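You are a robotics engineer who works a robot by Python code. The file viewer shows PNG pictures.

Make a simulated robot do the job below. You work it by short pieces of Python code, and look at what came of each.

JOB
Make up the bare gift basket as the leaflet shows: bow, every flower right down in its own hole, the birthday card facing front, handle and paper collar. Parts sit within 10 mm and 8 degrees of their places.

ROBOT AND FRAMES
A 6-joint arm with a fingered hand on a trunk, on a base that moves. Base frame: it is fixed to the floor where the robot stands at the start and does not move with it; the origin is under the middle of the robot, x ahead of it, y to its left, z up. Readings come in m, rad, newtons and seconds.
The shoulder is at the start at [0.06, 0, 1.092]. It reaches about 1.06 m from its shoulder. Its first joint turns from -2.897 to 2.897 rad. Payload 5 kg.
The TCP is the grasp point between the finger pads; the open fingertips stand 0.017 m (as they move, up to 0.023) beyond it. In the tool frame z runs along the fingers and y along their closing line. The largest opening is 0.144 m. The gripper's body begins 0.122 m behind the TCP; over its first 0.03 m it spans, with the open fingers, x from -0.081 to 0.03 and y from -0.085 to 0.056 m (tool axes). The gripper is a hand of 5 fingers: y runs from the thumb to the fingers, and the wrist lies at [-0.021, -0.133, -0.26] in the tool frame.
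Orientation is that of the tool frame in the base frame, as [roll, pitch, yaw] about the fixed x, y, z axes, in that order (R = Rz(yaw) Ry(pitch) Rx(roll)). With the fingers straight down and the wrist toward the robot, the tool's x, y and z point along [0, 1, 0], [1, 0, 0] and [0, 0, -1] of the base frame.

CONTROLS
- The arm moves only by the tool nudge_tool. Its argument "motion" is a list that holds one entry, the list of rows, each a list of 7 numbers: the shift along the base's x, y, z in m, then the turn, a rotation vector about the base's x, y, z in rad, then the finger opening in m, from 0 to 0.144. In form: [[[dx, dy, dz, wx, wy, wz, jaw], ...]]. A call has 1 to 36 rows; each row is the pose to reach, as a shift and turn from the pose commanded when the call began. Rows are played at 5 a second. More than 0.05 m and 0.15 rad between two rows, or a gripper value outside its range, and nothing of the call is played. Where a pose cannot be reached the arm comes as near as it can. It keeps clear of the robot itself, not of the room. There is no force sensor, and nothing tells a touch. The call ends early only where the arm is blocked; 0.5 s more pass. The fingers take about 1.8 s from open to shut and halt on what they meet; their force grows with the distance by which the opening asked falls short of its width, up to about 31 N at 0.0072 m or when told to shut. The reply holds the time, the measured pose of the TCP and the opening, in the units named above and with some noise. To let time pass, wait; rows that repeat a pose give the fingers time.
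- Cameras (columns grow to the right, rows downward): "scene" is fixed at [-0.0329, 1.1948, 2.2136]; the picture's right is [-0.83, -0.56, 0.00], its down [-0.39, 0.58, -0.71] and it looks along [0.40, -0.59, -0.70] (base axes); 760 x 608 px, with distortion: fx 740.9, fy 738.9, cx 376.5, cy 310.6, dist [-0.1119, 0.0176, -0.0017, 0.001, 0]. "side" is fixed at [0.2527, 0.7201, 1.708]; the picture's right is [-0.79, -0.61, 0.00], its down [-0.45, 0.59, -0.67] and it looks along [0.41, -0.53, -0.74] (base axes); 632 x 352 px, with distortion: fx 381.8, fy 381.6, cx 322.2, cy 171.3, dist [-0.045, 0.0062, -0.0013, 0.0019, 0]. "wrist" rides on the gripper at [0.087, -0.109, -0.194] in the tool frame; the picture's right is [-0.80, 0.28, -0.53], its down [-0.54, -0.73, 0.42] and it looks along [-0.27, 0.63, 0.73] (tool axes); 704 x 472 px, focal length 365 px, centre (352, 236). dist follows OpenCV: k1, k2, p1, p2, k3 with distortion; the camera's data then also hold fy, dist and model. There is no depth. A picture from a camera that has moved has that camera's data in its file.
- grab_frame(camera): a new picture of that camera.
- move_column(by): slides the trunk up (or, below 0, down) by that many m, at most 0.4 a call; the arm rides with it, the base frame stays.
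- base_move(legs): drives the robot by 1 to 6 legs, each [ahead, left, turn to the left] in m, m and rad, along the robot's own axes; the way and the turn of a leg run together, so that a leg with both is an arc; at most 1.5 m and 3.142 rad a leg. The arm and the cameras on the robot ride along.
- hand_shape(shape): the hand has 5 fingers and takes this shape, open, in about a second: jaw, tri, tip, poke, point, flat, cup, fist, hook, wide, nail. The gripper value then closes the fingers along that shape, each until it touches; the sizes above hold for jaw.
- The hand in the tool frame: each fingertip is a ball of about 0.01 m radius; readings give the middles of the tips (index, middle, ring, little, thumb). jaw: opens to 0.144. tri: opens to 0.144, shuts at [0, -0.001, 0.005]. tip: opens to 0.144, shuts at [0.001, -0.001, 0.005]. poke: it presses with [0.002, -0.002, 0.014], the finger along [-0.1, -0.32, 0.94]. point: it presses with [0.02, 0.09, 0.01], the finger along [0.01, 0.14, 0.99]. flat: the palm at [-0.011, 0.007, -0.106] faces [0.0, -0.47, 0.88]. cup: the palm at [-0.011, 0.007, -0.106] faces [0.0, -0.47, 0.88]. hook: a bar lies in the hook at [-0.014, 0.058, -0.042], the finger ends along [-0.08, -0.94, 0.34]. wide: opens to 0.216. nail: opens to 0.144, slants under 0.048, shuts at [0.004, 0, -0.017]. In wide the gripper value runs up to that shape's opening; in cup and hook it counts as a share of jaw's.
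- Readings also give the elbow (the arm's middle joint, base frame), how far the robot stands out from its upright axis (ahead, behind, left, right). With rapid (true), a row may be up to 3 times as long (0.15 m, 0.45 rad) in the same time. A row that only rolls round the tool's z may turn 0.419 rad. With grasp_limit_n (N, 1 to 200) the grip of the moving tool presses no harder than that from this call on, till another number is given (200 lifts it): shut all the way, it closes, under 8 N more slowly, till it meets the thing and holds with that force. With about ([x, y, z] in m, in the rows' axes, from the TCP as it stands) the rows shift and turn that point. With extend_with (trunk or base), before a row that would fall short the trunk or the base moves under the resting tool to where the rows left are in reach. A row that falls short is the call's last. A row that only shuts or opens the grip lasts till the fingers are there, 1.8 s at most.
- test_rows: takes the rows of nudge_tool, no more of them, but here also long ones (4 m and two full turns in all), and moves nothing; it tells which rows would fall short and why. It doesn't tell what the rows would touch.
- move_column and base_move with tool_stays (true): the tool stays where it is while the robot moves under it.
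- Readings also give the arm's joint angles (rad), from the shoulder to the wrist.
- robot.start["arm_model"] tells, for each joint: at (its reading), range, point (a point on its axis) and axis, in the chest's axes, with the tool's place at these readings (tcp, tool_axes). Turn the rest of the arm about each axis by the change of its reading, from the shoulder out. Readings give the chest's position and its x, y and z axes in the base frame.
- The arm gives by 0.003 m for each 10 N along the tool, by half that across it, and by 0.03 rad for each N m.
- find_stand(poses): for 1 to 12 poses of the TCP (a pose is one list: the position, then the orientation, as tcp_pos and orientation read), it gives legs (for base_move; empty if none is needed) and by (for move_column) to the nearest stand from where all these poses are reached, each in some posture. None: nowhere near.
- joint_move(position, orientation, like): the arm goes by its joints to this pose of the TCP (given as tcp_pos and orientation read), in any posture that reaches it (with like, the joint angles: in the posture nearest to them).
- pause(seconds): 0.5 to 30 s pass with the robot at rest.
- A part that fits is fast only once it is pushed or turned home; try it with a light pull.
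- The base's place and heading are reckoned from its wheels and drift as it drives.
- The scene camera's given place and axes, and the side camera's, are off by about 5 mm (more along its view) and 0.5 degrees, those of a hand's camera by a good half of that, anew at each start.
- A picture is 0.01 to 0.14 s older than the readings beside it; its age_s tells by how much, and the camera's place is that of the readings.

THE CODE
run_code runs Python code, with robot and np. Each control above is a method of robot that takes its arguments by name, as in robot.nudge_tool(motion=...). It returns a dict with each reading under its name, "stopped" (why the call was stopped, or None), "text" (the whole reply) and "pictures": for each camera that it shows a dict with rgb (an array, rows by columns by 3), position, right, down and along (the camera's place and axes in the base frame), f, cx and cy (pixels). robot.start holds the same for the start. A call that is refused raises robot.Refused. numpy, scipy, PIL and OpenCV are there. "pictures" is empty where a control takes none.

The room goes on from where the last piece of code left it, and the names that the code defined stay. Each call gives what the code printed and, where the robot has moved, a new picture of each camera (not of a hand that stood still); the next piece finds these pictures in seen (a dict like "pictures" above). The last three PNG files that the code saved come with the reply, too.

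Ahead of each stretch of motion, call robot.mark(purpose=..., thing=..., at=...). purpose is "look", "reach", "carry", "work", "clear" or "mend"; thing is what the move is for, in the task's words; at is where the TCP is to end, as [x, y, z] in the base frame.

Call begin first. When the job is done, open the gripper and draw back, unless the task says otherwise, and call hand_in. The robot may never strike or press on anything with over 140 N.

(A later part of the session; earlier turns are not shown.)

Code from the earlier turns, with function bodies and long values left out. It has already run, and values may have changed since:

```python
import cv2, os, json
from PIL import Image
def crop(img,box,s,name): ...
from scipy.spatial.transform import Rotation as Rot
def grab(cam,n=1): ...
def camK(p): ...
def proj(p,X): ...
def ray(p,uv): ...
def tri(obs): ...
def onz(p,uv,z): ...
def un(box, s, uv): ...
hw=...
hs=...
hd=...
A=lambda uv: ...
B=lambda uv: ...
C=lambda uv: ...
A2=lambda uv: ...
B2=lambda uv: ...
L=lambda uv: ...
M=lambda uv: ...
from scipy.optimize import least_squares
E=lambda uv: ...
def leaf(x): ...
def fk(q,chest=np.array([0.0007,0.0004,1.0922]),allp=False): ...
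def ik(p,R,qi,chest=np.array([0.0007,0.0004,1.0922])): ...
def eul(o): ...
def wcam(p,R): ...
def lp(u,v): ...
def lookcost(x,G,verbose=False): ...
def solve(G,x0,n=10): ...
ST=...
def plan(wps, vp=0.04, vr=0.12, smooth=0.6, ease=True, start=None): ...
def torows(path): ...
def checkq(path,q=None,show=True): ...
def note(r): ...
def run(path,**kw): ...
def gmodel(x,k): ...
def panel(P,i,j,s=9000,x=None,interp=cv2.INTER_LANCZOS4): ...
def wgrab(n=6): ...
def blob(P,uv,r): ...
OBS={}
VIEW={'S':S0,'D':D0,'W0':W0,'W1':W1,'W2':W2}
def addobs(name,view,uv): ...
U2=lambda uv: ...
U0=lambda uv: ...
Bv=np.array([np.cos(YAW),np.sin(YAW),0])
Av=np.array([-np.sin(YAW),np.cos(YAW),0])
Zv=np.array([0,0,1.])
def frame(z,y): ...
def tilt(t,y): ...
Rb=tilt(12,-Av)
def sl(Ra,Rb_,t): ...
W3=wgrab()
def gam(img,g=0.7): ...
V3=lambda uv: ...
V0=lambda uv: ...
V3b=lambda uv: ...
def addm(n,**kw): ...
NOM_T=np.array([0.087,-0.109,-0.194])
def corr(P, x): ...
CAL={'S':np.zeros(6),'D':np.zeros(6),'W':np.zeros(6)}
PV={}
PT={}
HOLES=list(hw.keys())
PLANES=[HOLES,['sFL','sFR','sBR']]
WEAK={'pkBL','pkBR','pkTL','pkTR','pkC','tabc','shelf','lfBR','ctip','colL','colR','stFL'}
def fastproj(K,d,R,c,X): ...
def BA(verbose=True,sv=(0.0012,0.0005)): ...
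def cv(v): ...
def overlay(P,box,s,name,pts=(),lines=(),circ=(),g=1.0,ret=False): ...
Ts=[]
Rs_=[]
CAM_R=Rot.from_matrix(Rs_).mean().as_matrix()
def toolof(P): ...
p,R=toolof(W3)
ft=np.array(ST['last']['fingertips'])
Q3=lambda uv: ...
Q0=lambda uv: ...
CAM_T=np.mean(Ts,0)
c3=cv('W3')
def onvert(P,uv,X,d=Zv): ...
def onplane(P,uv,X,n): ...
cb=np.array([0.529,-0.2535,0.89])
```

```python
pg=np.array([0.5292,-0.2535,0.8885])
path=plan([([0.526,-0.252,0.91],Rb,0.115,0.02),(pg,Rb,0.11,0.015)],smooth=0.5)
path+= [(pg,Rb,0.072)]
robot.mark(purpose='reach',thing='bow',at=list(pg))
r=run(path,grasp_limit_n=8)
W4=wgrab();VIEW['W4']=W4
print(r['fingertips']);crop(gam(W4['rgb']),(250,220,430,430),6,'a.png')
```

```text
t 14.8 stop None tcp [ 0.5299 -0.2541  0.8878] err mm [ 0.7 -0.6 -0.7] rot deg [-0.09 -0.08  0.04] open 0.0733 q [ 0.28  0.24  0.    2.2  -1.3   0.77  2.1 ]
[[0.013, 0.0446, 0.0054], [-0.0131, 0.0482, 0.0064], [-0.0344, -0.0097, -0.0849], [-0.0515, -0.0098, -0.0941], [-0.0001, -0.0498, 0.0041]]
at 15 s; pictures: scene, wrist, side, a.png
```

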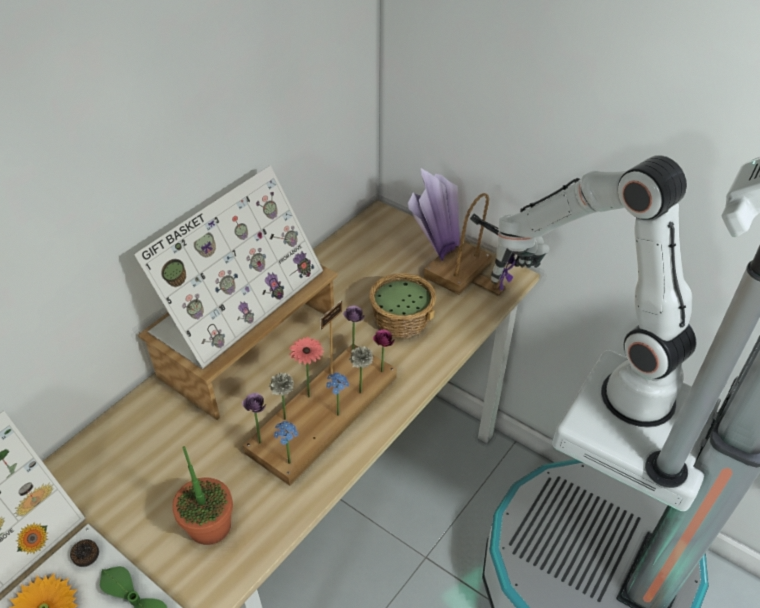

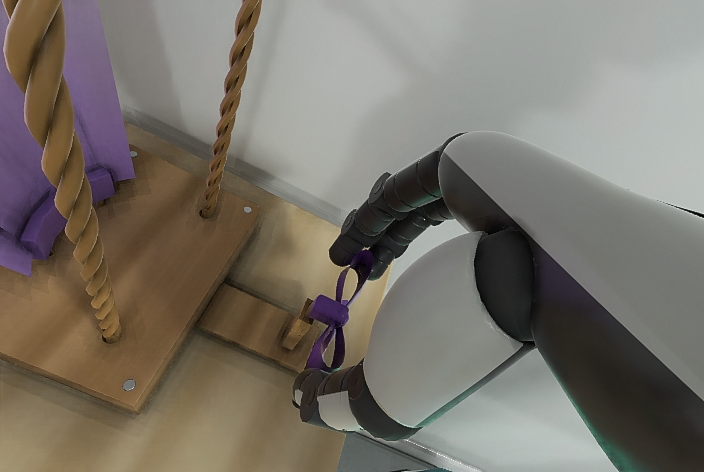

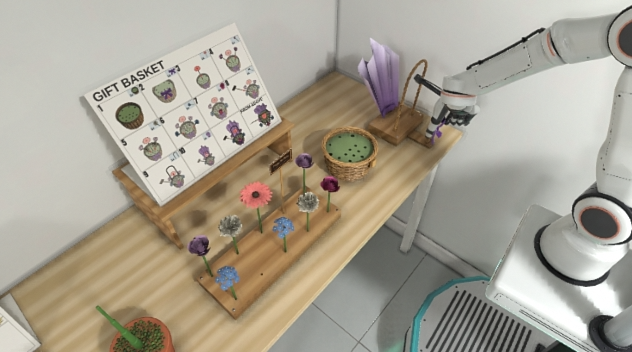

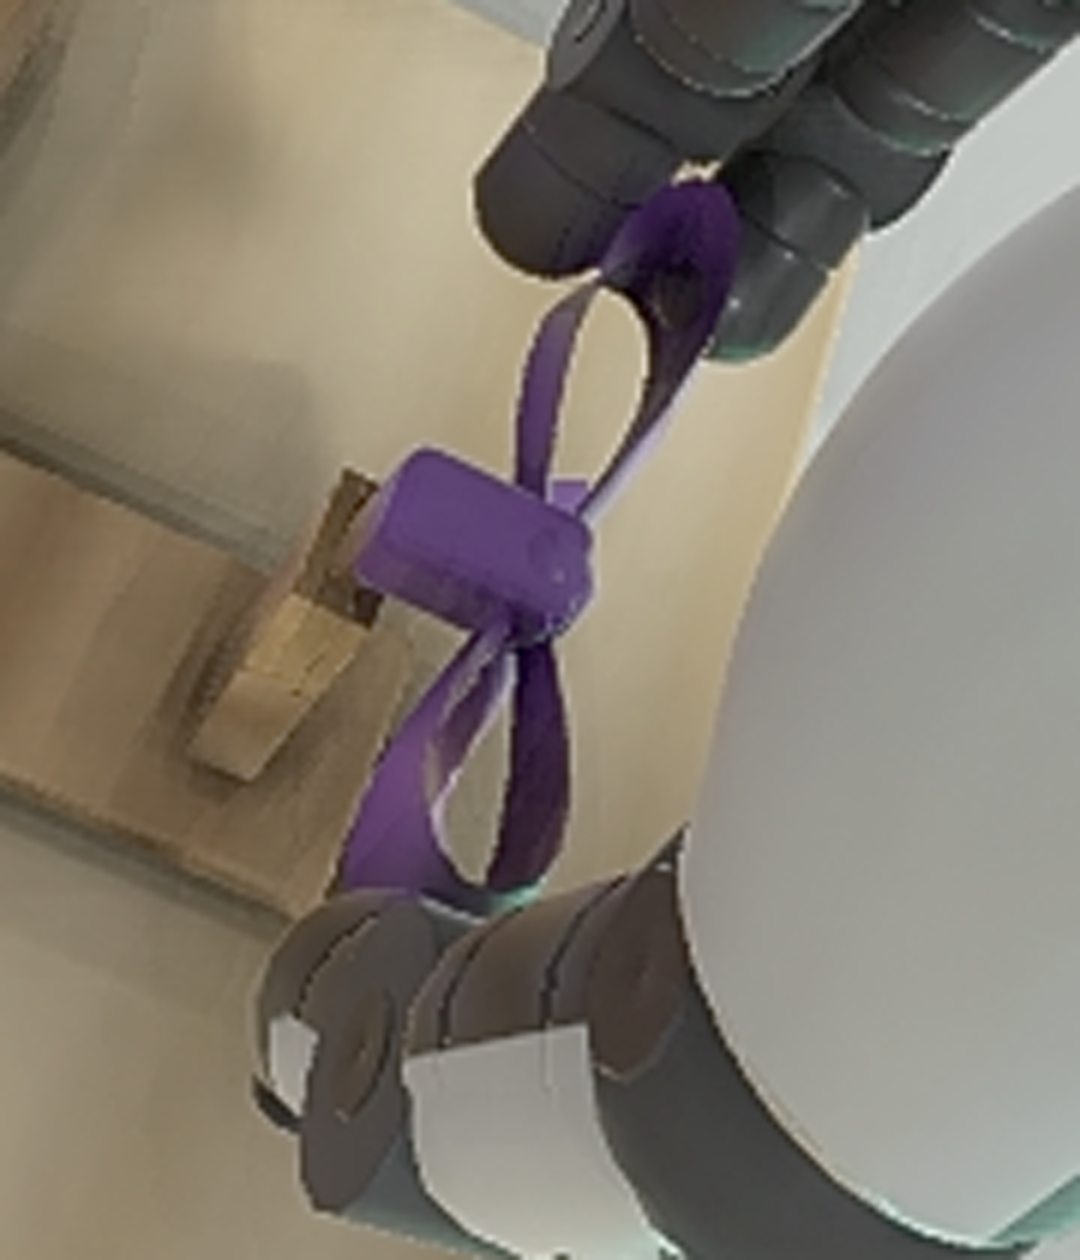

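```python
def box_lines(c,hx,hy,z0,z1):
    co=[c+sx*hx*Bv+sy*hy*Av for sx,sy in [(1,1),(1,-1),(-1,-1),(-1,1),(1,1)]]
    top=np.array([[p[0],p[1],z1] for p in co]);bot=np.array([[p[0],p[1],z0] for p in co])
    return [top]+[np.array([top[i],bot[i]]) for i in (0,3)]+[bot[[3,4]]]
V4=lambda uv:un((0,140),4,uv)
addm('sFL',W4=blob({'rgb':255-W4['rgb'][:,:,::-1][:,:,[1,0,2]]},(128.5,385),9));addm('sFR',W4=blob({'rgb':255-W4['rgb'][:,:,::-1][:,:,[1,0,2]]},(247.5,209.5),6))
print(OBS['sFL'],OBS['sFR']);BA()
blk=np.array([0.5365,-0.2541,0]);post=np.array([0.546,-0.2546,0])
ls=box_lines(blk,0.0105,0.0064,0.872,0.883)+box_lines(post,0.0055,0.009,0.85,0.872)
p,R=toolof(W4);ft=np.array(ST['last']['fingertips'])
a=overlay(cv('W4'),(270,230,400,400),6,'',lines=ls,pts=[[0.5286,-0.2951,0.9021],[0.5191,-0.2171,0.8381]],circ=[(p+R@ft[i],0.0095) for i in (0,1,4)],g=0.6,ret=True)
b=overlay(cv('W3'),(240,230,370,400),6,'',lines=ls,pts=[[0.5286,-0.2951,0.9021]],g=0.6,ret=True)
Image.fromarray(np.hstack([b,a])).save('a.png')
```

```text
{'W0': array([223.7143, 241.8571]), 'W3': array([125.125, 375.875]), 'S': array([458.8, 282. ]), 'D': array([397.0833, 136.4167]), 'W4': array([128.6968, 384.7298])} {'W0': array([301.4286, 293.8571]), 'W3': array([230.875, 223.375]), 'S': array([487.2, 254.6]), 'D': array([420.0833, 114.25  ]), 'W4': array([247.0759, 209.2625])}
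S [  0.7   5.3   5.9  -2.2  -1.2 -10.5]
D [ 1.  -0.9  2.2  0.1 -0.1  0. ]
W [ 2.9 -3.7 -0.3  2.8  1.   0.3]
sd W [2.6 2.2 1.8 1.6 1.5 2.6] sd pt0 [1.1 0.8 3.4]
S 18 rms 0.25 shelf [-0.1 -1.1] []
D 18 rms 0.17 shelf [-0.5 -0.4] []
W0 28 rms 0.26 shelf [-0.  -1.2] [ 0.2 -0.3 -0.4  0.1 -0.   0.2]
W1 1 rms 0.21 lfBR [-0.   0.3] [ 0.4  0.1  0.1 -0.   0.2 -0.1]
W2 21 rms 0.23 shelf [-0.4  1.2] [-0.4 -0.1  0.3 -0.1 -0.2 -0.1]
W3 7 rms 0.10 colR [-0.1 -0.3] [-0.5  0.2 -0.1  0.  -0.2 -0.1]
W4 2 rms 0.06 sFR [0.  0.1] [ 0.7 -0.1  0.1  0.   0.3  0.1]
at 15 s; pictures: a.png
```

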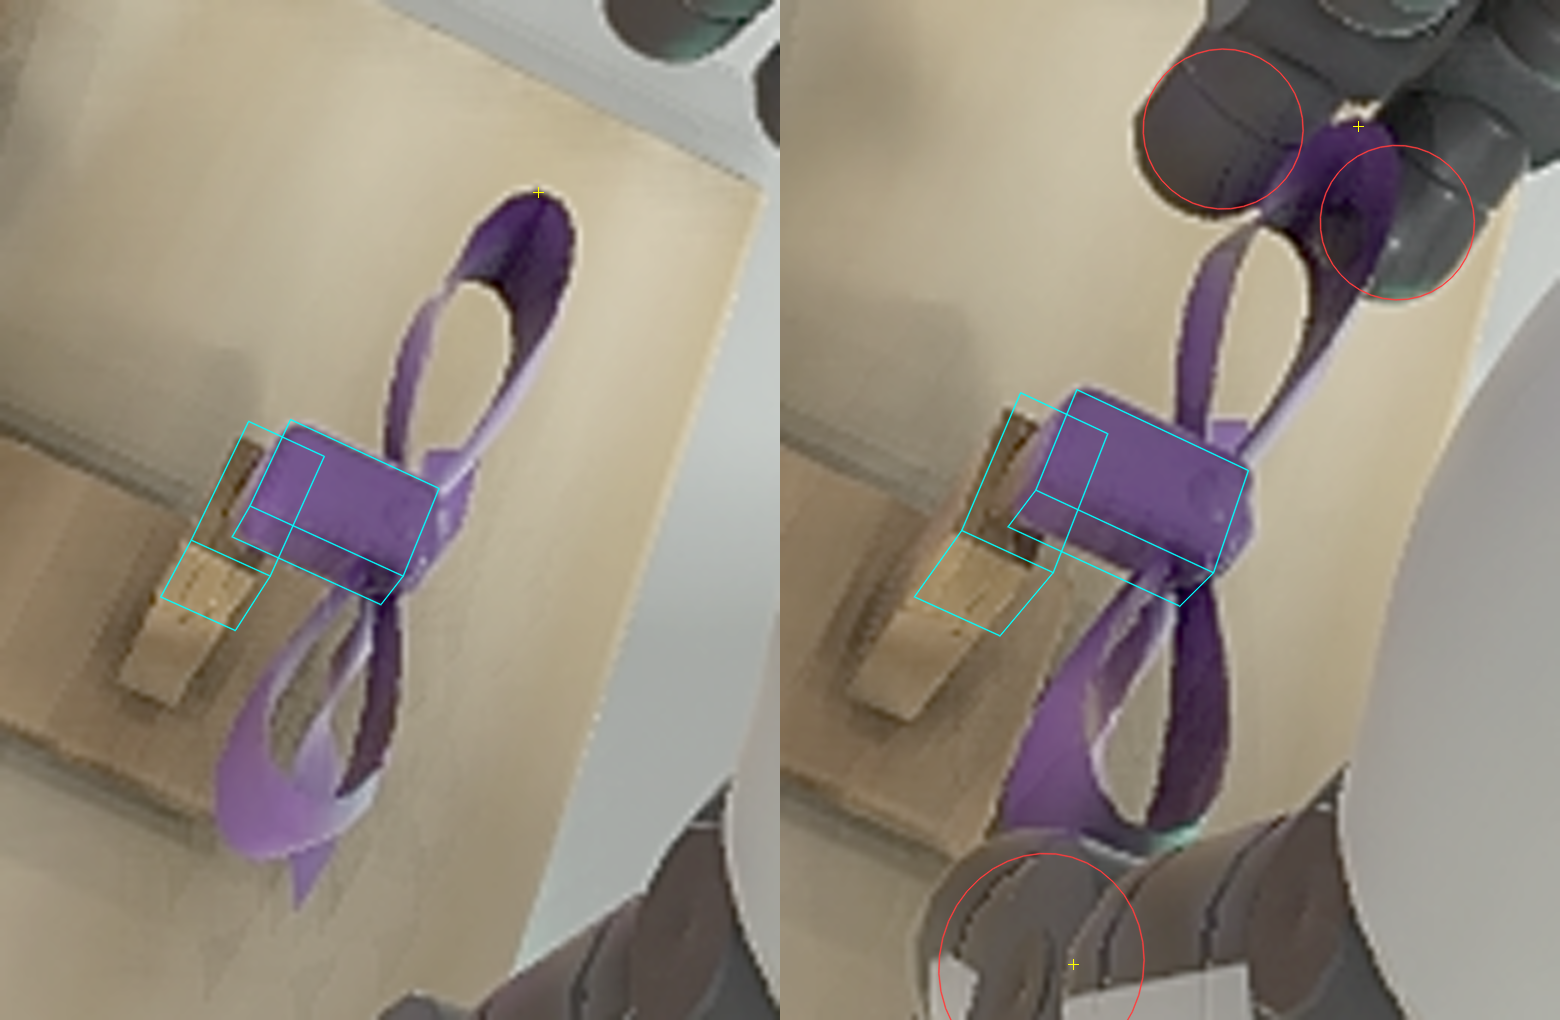

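```python
r=run([(pg,Rb,0.06)],grasp_limit_n=9)
W5=wgrab();VIEW['W5']=W5
print(r['fingertips'])
p,R=toolof(W5);ft=np.array(ST['last']['fingertips'])
overlay(cv(W5),(270,230,400,420),7,'a.png',lines=ls,pts=[[0.5286,-0.2951,0.9021]],circ=[(p+R@ft[i],0.0095) for i in (0,1,4)],g=0.6)
```

```text
t 15.5 stop None tcp [ 0.5299 -0.254   0.8878] err mm [ 0.7 -0.5 -0.7] rot deg [-0.09  0.03  0.04] open 0.0716 q [ 0.28  0.24  0.    2.2  -1.3   0.77  2.1 ]
[[0.0128, 0.0433, 0.0064], [-0.0131, 0.0482, 0.0064], [-0.0347, -0.0081, -0.0916], [-0.0514, -0.0083, -0.1001], [-0.0001, -0.0498, 0.0041]]
at 16 s; pictures: scene, wrist, side, a.png
```

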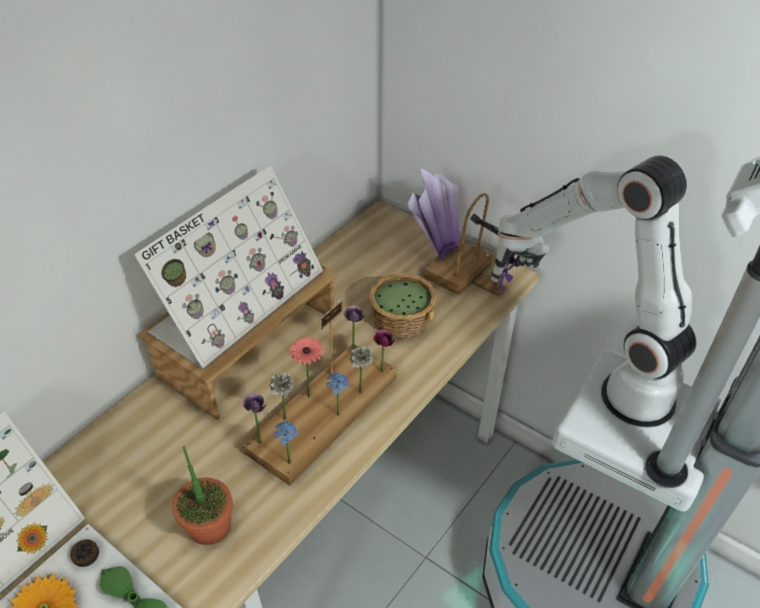

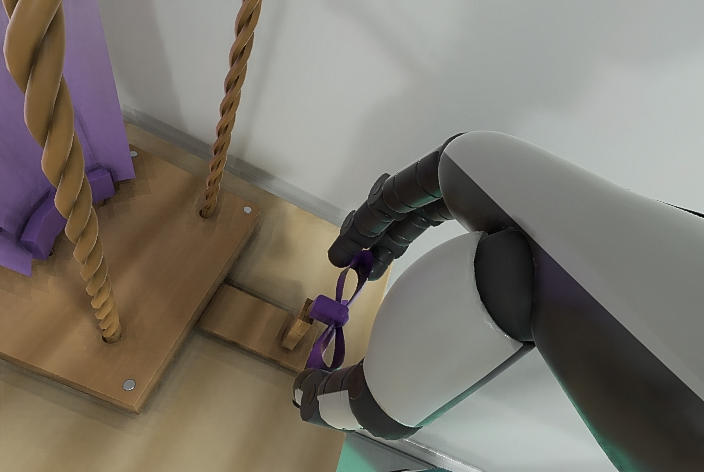

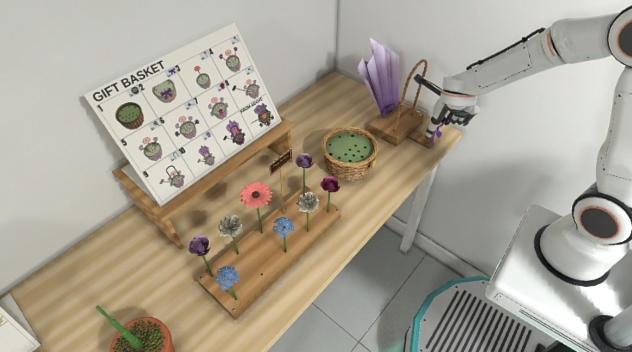

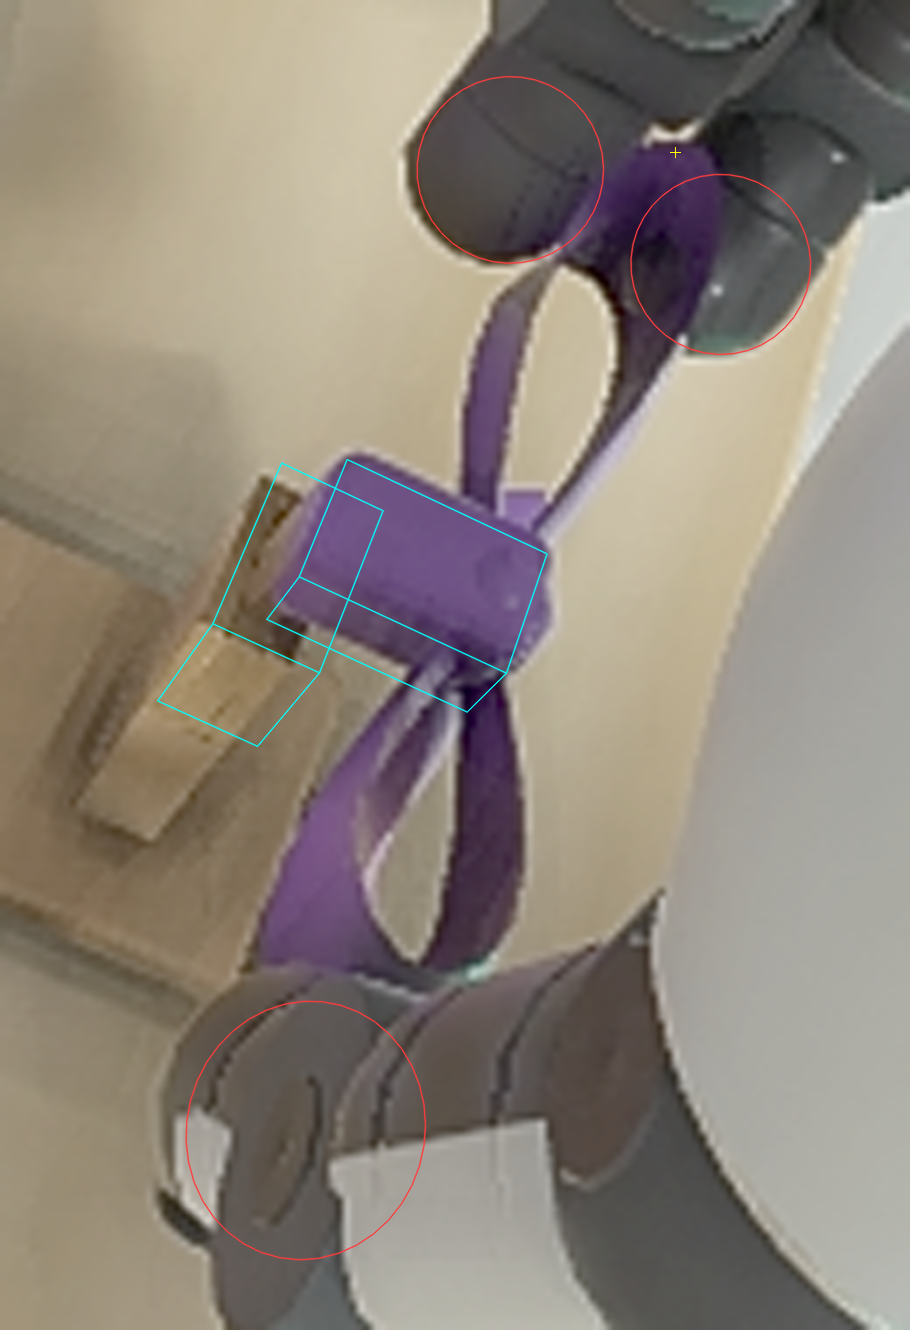

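```python
ph=np.array([0.5935,0.007,0.94])
path=plan([(pg+[0,0,0.045],Rb,None,0.014),([0.545,-0.17,0.955],Rb,None),([0.58,-0.02,0.955],Rb,None),(ph,Rb,None,0.02)],smooth=0.5)
checkq(path)
robot.mark(purpose='carry',thing='bow',at=[0.5935,0.007,0.909])
r=run(path)
W6=wgrab();VIEW['W6']=W6;print(r['fingertips'])
dlt=ph-pg
pk=np.array([0.611,0.0059,0])
overlay(cv(W6),(250,230,400,420),7,'a.png',lines=[l+dlt for l in ls[:4]]+box_lines(pk,0.005,0.0085,0.866,0.890),pts=[np.array([0.5286,-0.2951,0.9021])+dlt],g=0.6)
```

```text
n 13 maxerr 0.0000 maxstep 0.09 min|q5| 0.77 end [-0.3   0.31  0.    1.95 -1.13  1.3   2.07]
t 18.7 stop None tcp [0.5926 0.0072 0.9393] err mm [-0.9  0.2 -0.7] rot deg [-0.1  -0.2   0.04] open 0.0721 q [-0.3   0.3   0.    1.95 -1.14  1.3   2.08]
[[0.0129, 0.0431, 0.0052], [-0.0131, 0.0482, 0.0064], [-0.035, -0.0057, -0.093], [-0.0514, -0.0083, -0.1001], [-0.0003, -0.0479, 0.0037]]
at 19 s; pictures: scene, wrist, side, a.png
```

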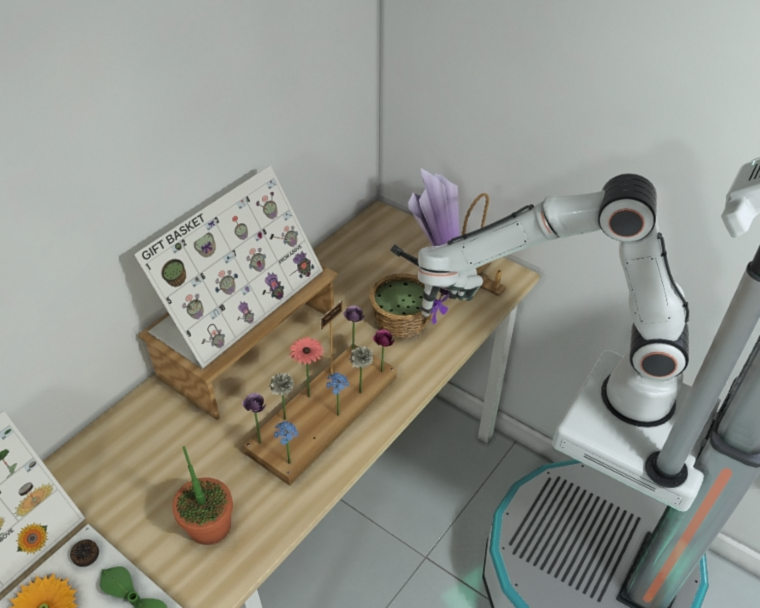

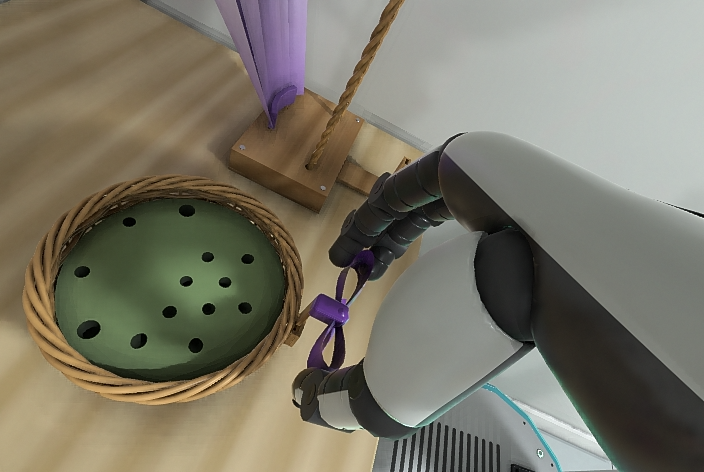

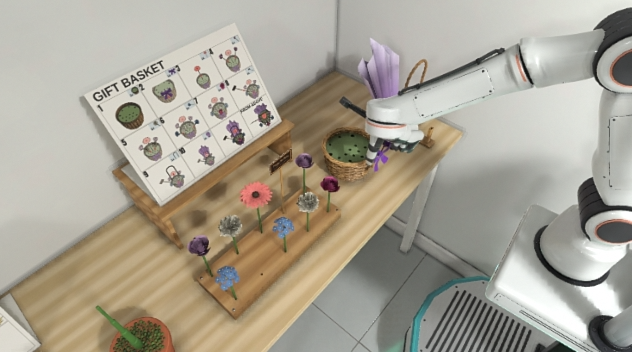

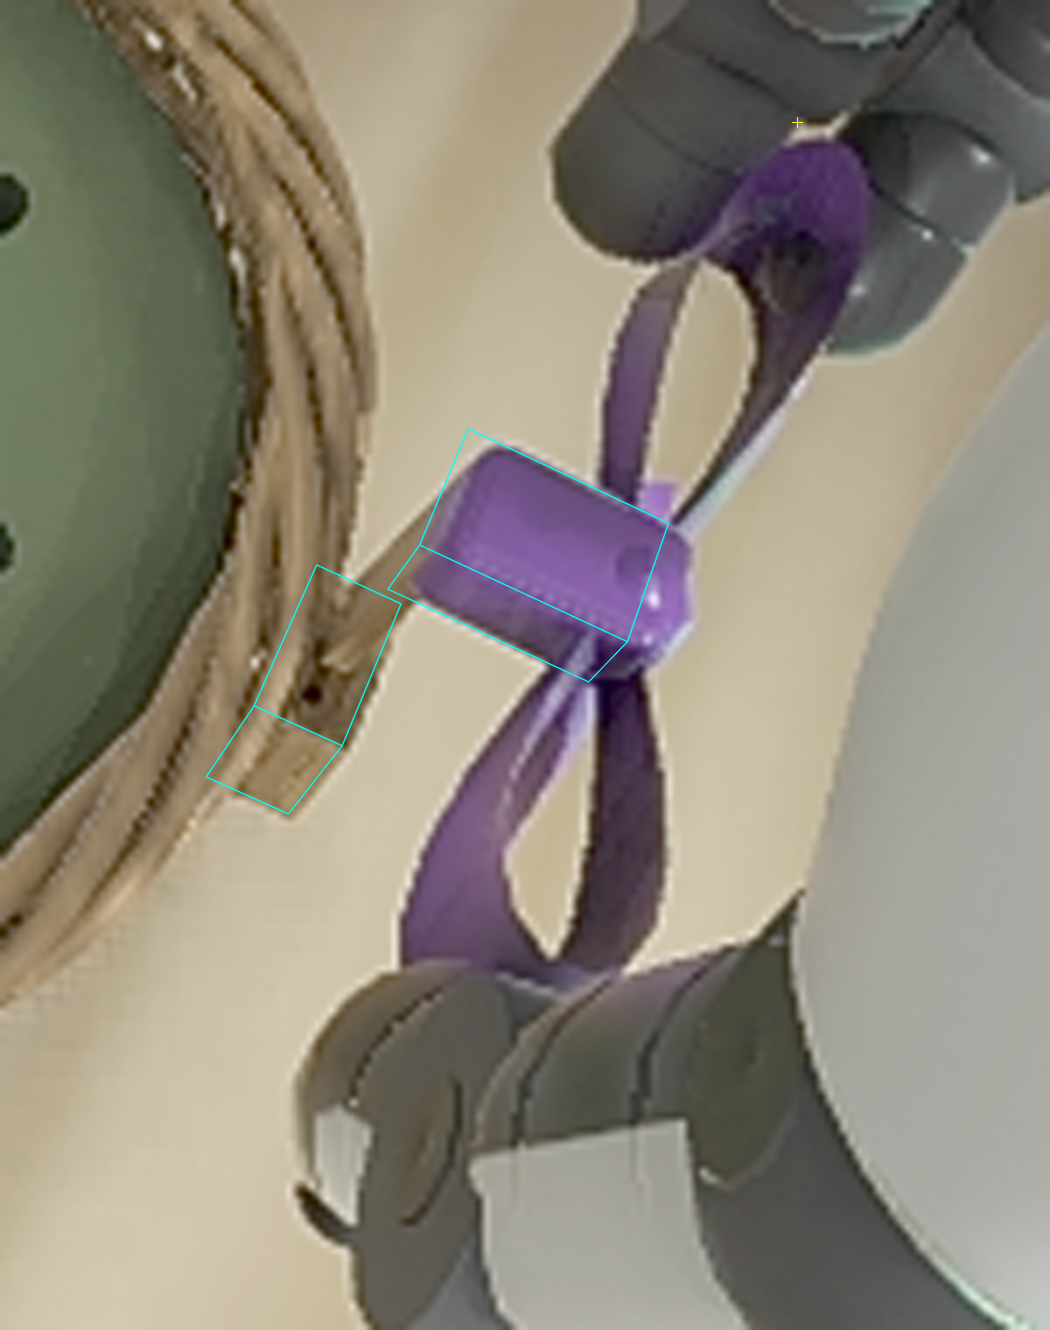

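```python
def holepx(P,X,rad=0.0045):
    u=proj(P,X)[0];return u,np.linalg.norm(proj(P,X+rad*P['right'])[0]-u)
def addholes(v,keys=None,tol=4):
    P=cv(v)
    for k in keys or HOLES:
        u,r_=holepx(P,PT[k],0.0062 if k[0]=='h' else 0.0056);b=blob(VIEW[v],u,r_+1.5)
        print(k,np.round(b-u,1),end='; ')
        if np.linalg.norm(b-u)<tol:addobs(k,v,b)
    print()
def screw(P,uv,r_):
    im=P['rgb'].astype(float);g=np.clip(128+(im[:,:,0]-im[:,:,2])*1.5,0,255);return blob({'rgb':np.dstack([g,g,g])},uv,r_)
addholes('W6')
for n in('sFL','sFR'):
    u=proj(cv('W6'),PT[n])[0];b=screw(W6,u,4);print(n,b-u);addobs(n,'W6',b)
BA()
for n in HOLES+['pkC','pkBL','pkBR','pkTL','pkTR','sFL']:print(n,PT[n])
crop(gam(W6['rgb']),(275,285,335,355),16,'a.png')
```

```text
hL [-0.6  1.9]; cL [-0.4  1.7]; cR [-0.   1.4]; hR [-0.4  1.2]; card [-0.6  1.8]; pL [-0.4  1.7]; ger [-0.3  1.4]; pR [-0.2  1.2]; bL [-0.4  1.5]; gL [-0.3  1.5]; gR [-0.3  1.2]; bR [-0.2  1.2]; red [-0.5  1.2]; 
sFL [-0.7566  0.6005]
sFR [ 0.3844 -1.4245]
S [  1.2   5.4   5.9  -2.7  -0.5 -11.3]
D [ 1.6 -0.9  2.2 -0.4  0.8  0.2]
W [ 7.2 -2.   0.3  2.6 -0.1  1.5]
sd W [2.  1.7 1.6 1.5 1.3 2.4] sd pt0 [0.8 0.7 3.2]
S 18 rms 0.25 shelf [-0.1 -1.1] []
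D 18 rms 0.17 shelf [-0.5 -0.3] []
W0 28 rms 0.26 shelf [-0.  -1.3] [-0.9 -0.9 -0.   0.4 -0.2 -0. ]
W1 1 rms 0.15 lfBR [-0.1  0.2] [ 0.3  0.2  0.  -0.   0.1 -0.1]
W2 21 rms 0.24 shelf [-0.4  1.3] [-0.4  0.2  0.3 -0.1 -0.1 -0.1]
W3 7 rms 0.09 colR [-0.1 -0.2] [-0.3  0.   0.   0.  -0.1 -0.1]
W4 2 rms 0.05 sFR [0.  0.1] [ 1.  -0.   0.2  0.   0.6 -0. ]
W6 15 rms 0.20 sFR [-0.3  0.9] [ 0.9  0.3 -0.5 -0.1 -0.3  0.5]
hL [0.733  0.054  0.8753]
cL [0.7596 0.0215 0.8753]
cR [ 0.7569 -0.0266  0.8754]
hR [ 0.7272 -0.056   0.8753]
card [0.7035 0.0503 0.8753]
pL [0.6965 0.0259 0.8753]
ger [0.6979 0.0008 0.8753]
pR [ 0.6937 -0.0239  0.8753]
bL [0.67   0.0409 0.8753]
gL [0.6741 0.0142 0.8753]
gR [ 0.6728 -0.0097  0.8753]
bR [ 0.6659 -0.0358  0.8754]
red [0.6509 0.0035 0.8753]
pkC [0.6106 0.0058 0.8891]
pkBL [0.6062 0.0143 0.8648]
pkBR [ 0.6052 -0.0025  0.8631]
pkTL [0.6074 0.0145 0.8877]
pkTR [ 0.6056 -0.0023  0.8891]
sFL [ 0.6305 -0.184   0.833 ]
at 19 s; pictures: a.png
```

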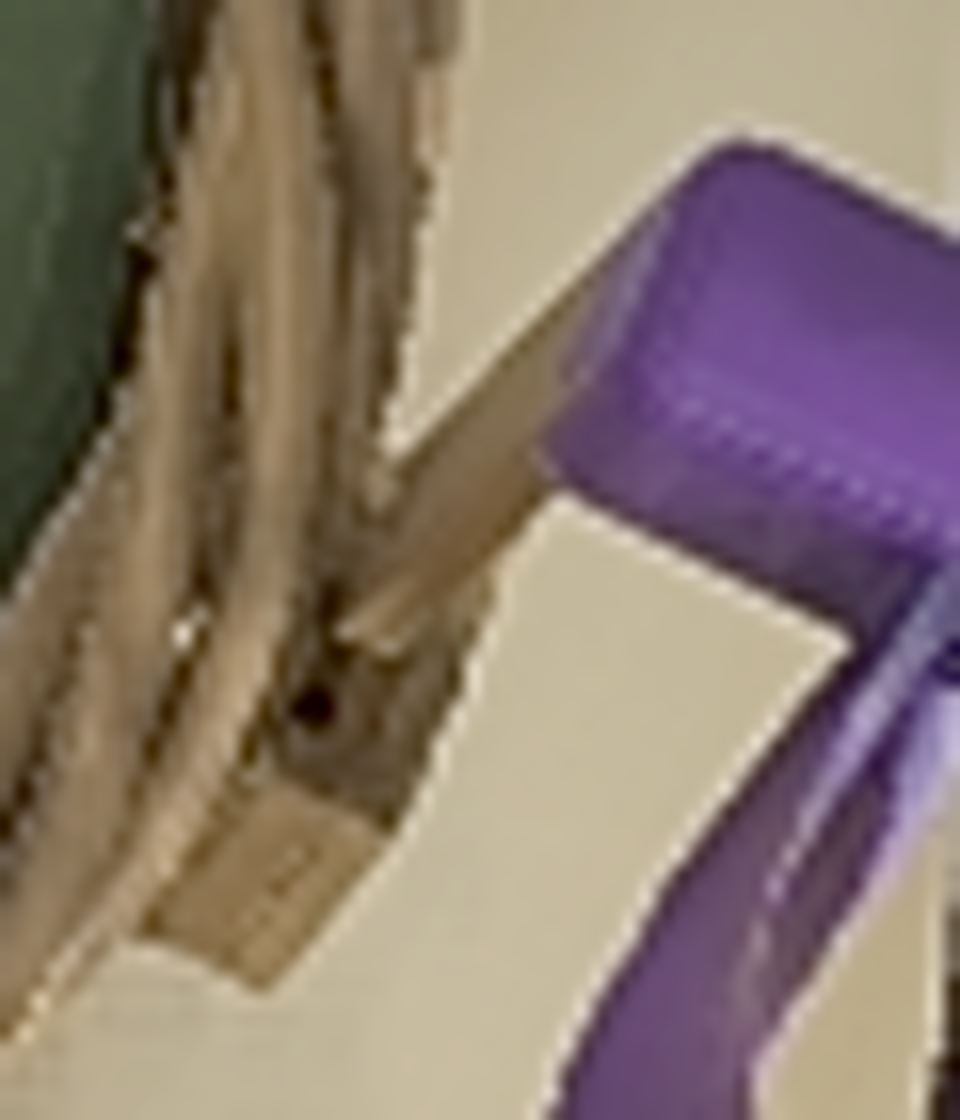

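```python
c6=cv('W6');U6=lambda uv:un((275,285),16,uv)
addm('pkBL',W6=U6((262,994)));addm('pkTL',W6=U6((392,828)));BA(False);c6=cv('W6');print(PT['pkBL'],PT['pkTL'])
p6,R6=toolof(W6);p5,R5=toolof(W5);print(p6,p5)
for n,a,b in [('blockBL',(325,590),(630,312)),('blockBR',(388,448),(745,378))]:
    X=tri([(cv('W3'),Q3(a)),(cv('W0'),Q0(b))])[0];print(n,X,p6+R6@(R5.T@(X-p5)))
zt=PT['pkTL'][2]
print('slot',[onz(cv('W2'),U2(u),zt) for u in [(375,232),(410,170),(608,292),(565,358)]],onz(c6,U6((315,712)),zt))
for z in(0.890,0.893,0.896):print(z,[onz(c6,U6(u),z) for u in [(335,630),(395,657),(385,480)]])
print([onz(c6,U6(u),0.92) for u in [(540,460),(565,495),(680,185)]])
```

```text
[0.6065 0.0144 0.8639] [0.6067 0.0143 0.8892]
[0.5908 0.0089 0.9395] [ 0.5293 -0.2532  0.8892]
blockBL [ 0.5469 -0.2486  0.882 ] [0.6084 0.0135 0.9323]
blockBR [ 0.5466 -0.2614  0.882 ] [0.6081 0.0007 0.9323]
slot [array([0.6093, 0.0113, 0.8892]), array([0.6127, 0.0114, 0.8892]), array([0.6122, 0.0003, 0.8892]), array([0.6083, 0.0005, 0.8892])] [0.6117 0.0105 0.8892]
0.89 [array([0.6122, 0.0069, 0.89  ]), array([0.6092, 0.007 , 0.89  ]), array([ 0.6124, -0.0008,  0.89  ])]
0.893 [array([0.6125, 0.0081, 0.893 ]), array([0.6095, 0.0083, 0.893 ]), array([0.6127, 0.0006, 0.893 ])]
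0.896 [array([0.6128, 0.0094, 0.896 ]), array([0.6099, 0.0095, 0.896 ]), array([0.613 , 0.0019, 0.896 ])]
[array([0.6099, 0.0093, 0.92  ]), array([0.6084, 0.0103, 0.92  ]), array([ 0.608 , -0.0049,  0.92  ])]
at 19 s; pictures: none, as the robot has not moved
```

```python
pa=ph+[-0.0003,0.0007,-0.011]
r=run(plan([(ph+[-0.0003,0.0007,-0.002],Rb,None,0.003),(pa,Rb,None,0.004)],smooth=0.4))
W7=wgrab();print(r['fingertips'],toolof(W7)[0])
a=cv2.resize(gam(W6['rgb'])[240:400,270:390],None,fx=7,fy=7,interpolation=cv2.INTER_CUBIC);b=cv2.resize(gam(W7['rgb'])[240:400,270:390],None,fx=7,fy=7,interpolation=cv2.INTER_CUBIC)
Image.fromarray(np.hstack([a,b])).save('a.png')
```

```text
t 19.9 stop None tcp [0.5934 0.0079 0.9267] err mm [ 0.2  0.2 -2.3] rot deg [-0.09 -0.08  0.04] open 0.0721 q [-0.3   0.32  0.    1.96 -1.14  1.28  2.1 ]
[[0.0129, 0.0431, 0.0052], [-0.0131, 0.0482, 0.0064], [-0.035, -0.0057, -0.093], [-0.0514, -0.0083, -0.1001], [0.0004, -0.0482, 0.0043]] [0.5911 0.0088 0.9302]
at 20 s; pictures: scene, wrist, side, a.png
```

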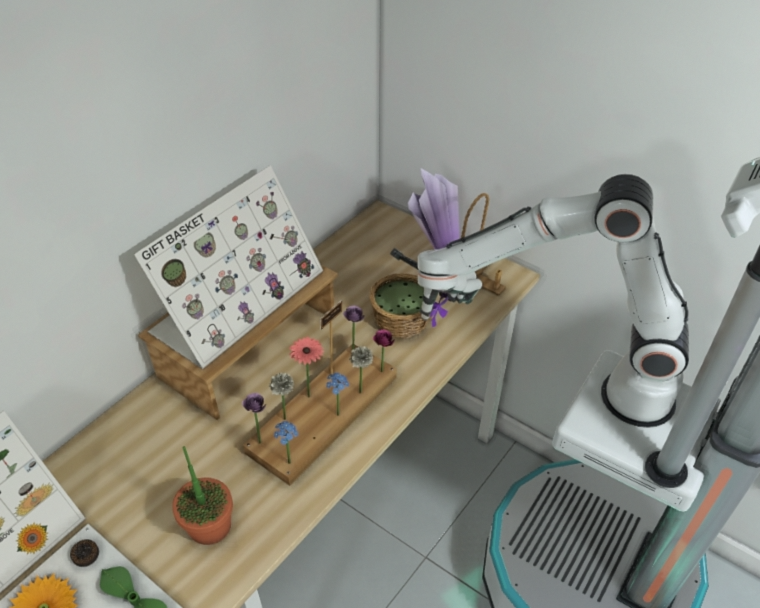

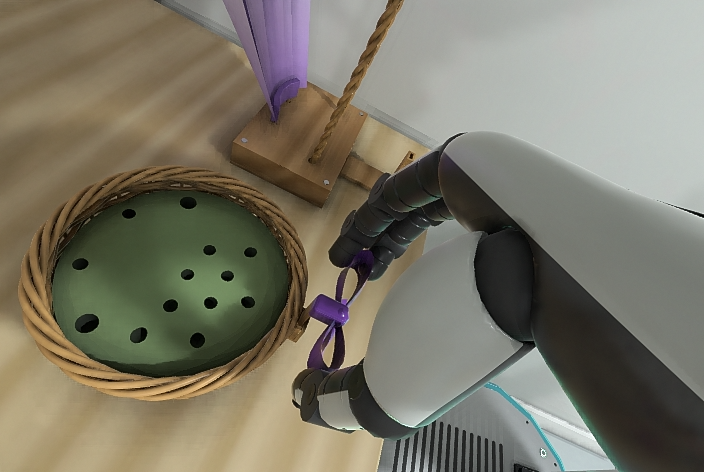

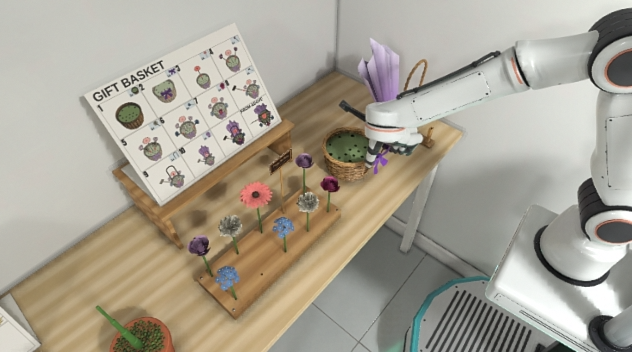

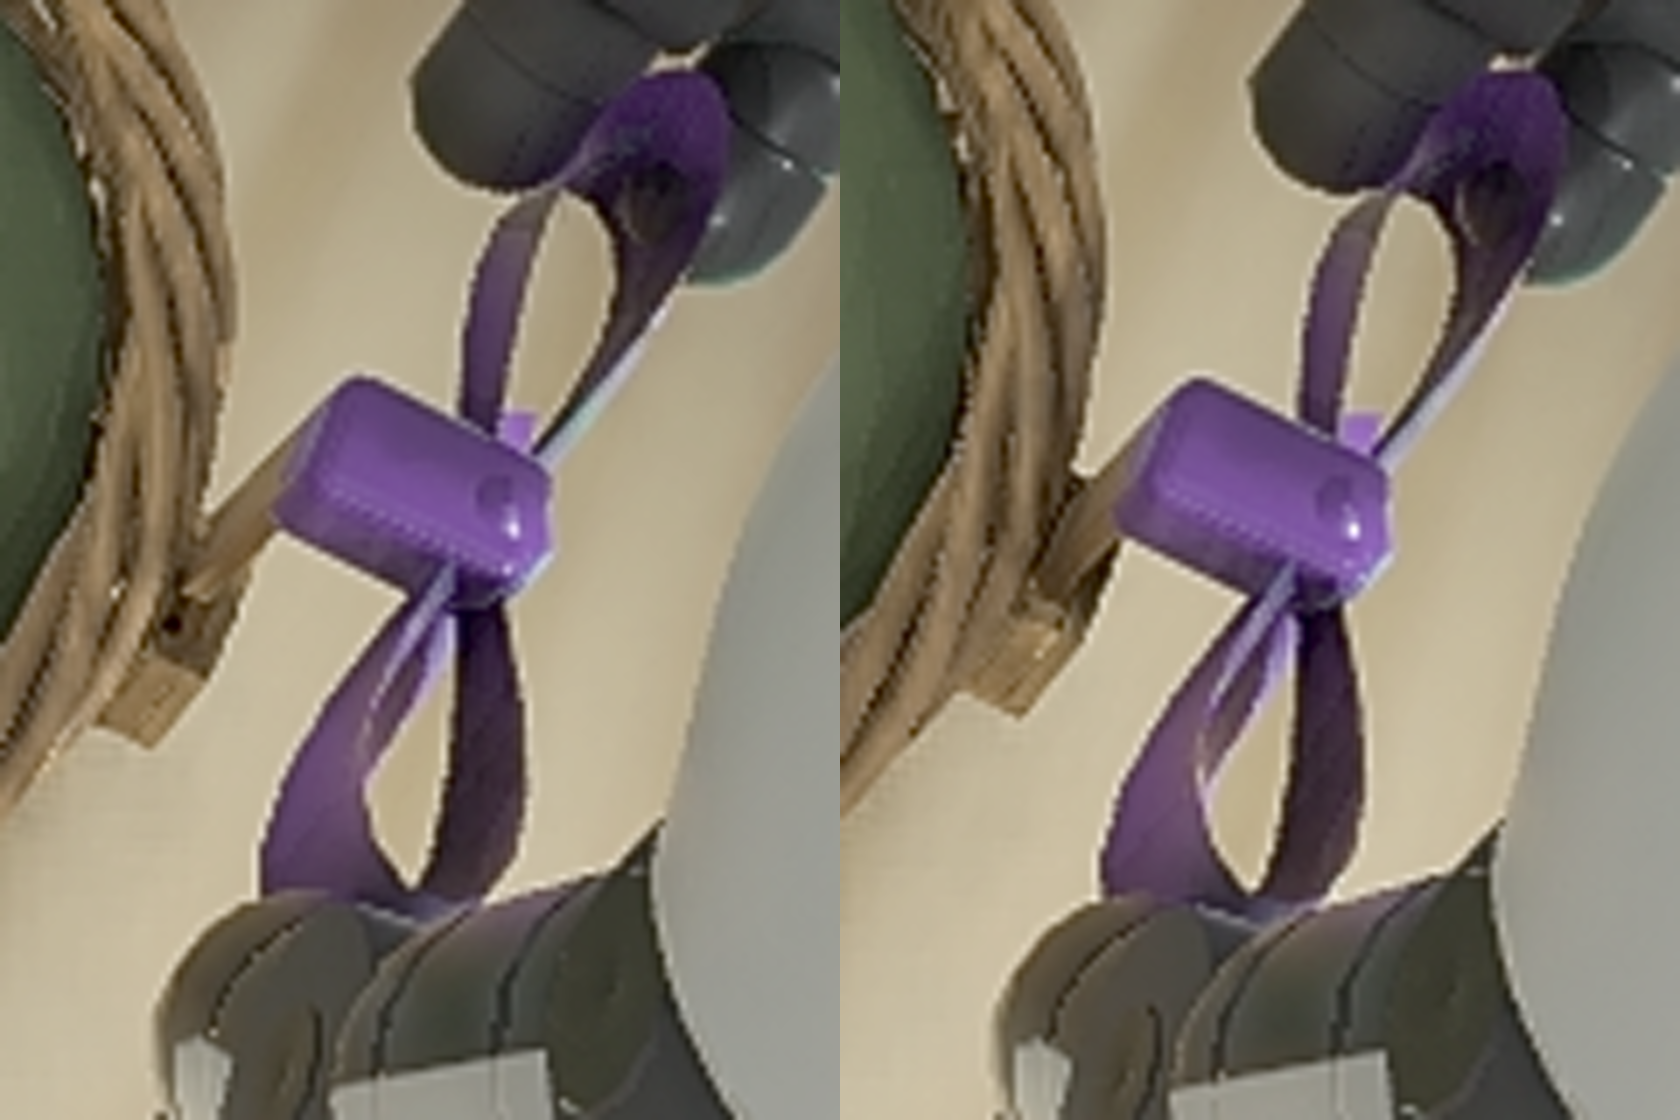

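```python
def side_by(ims,box,s,name='a.png',g=0.7):
    x0,y0,x1,y1=box
    Image.fromarray(np.hstack([cv2.resize(gam(i['rgb'],g)[y0:y1,x0:x1],None,fx=s,fy=s,interpolation=cv2.INTER_CUBIC) for i in ims])).save(name)
pb=np.array([pa[0],pa[1],0.910])
robot.mark(purpose='work',thing='bow',at=list(pb))
r=run(plan([(pb,Rb,None,0.005)],smooth=0.4))
W8=wgrab();print(r['fingertips'],toolof(W8)[0])
side_by([W7,W8,W5],(280,250,380,385),6)
print([np.round(blob(W8,proj(cv(W8),PT[k])[0],9)-proj(cv(W8),PT[k])[0],1) for k in ('ger','gR','pR','bR')])
```

```text
t 21.1 stop None tcp [0.5936 0.0083 0.9112] err mm [0.4 0.6 1.2] rot deg [-0.1  -0.2  -0.08] open 0.0722 q [-0.3   0.35  0.    1.96 -1.14  1.24  2.14]
[[0.0129, 0.0431, 0.0052], [-0.0125, 0.048, 0.0052], [-0.035, -0.0057, -0.093], [-0.0514, -0.0083, -0.1001], [0.0008, -0.0502, 0.0044]] [0.5908 0.0089 0.9102]
[array([1.4, 0.3]), array([1.3, 0.3]), array([1.4, 0.4]), array([1.1, 0.4])]
at 21 s; pictures: scene, wrist, side, a.png
```

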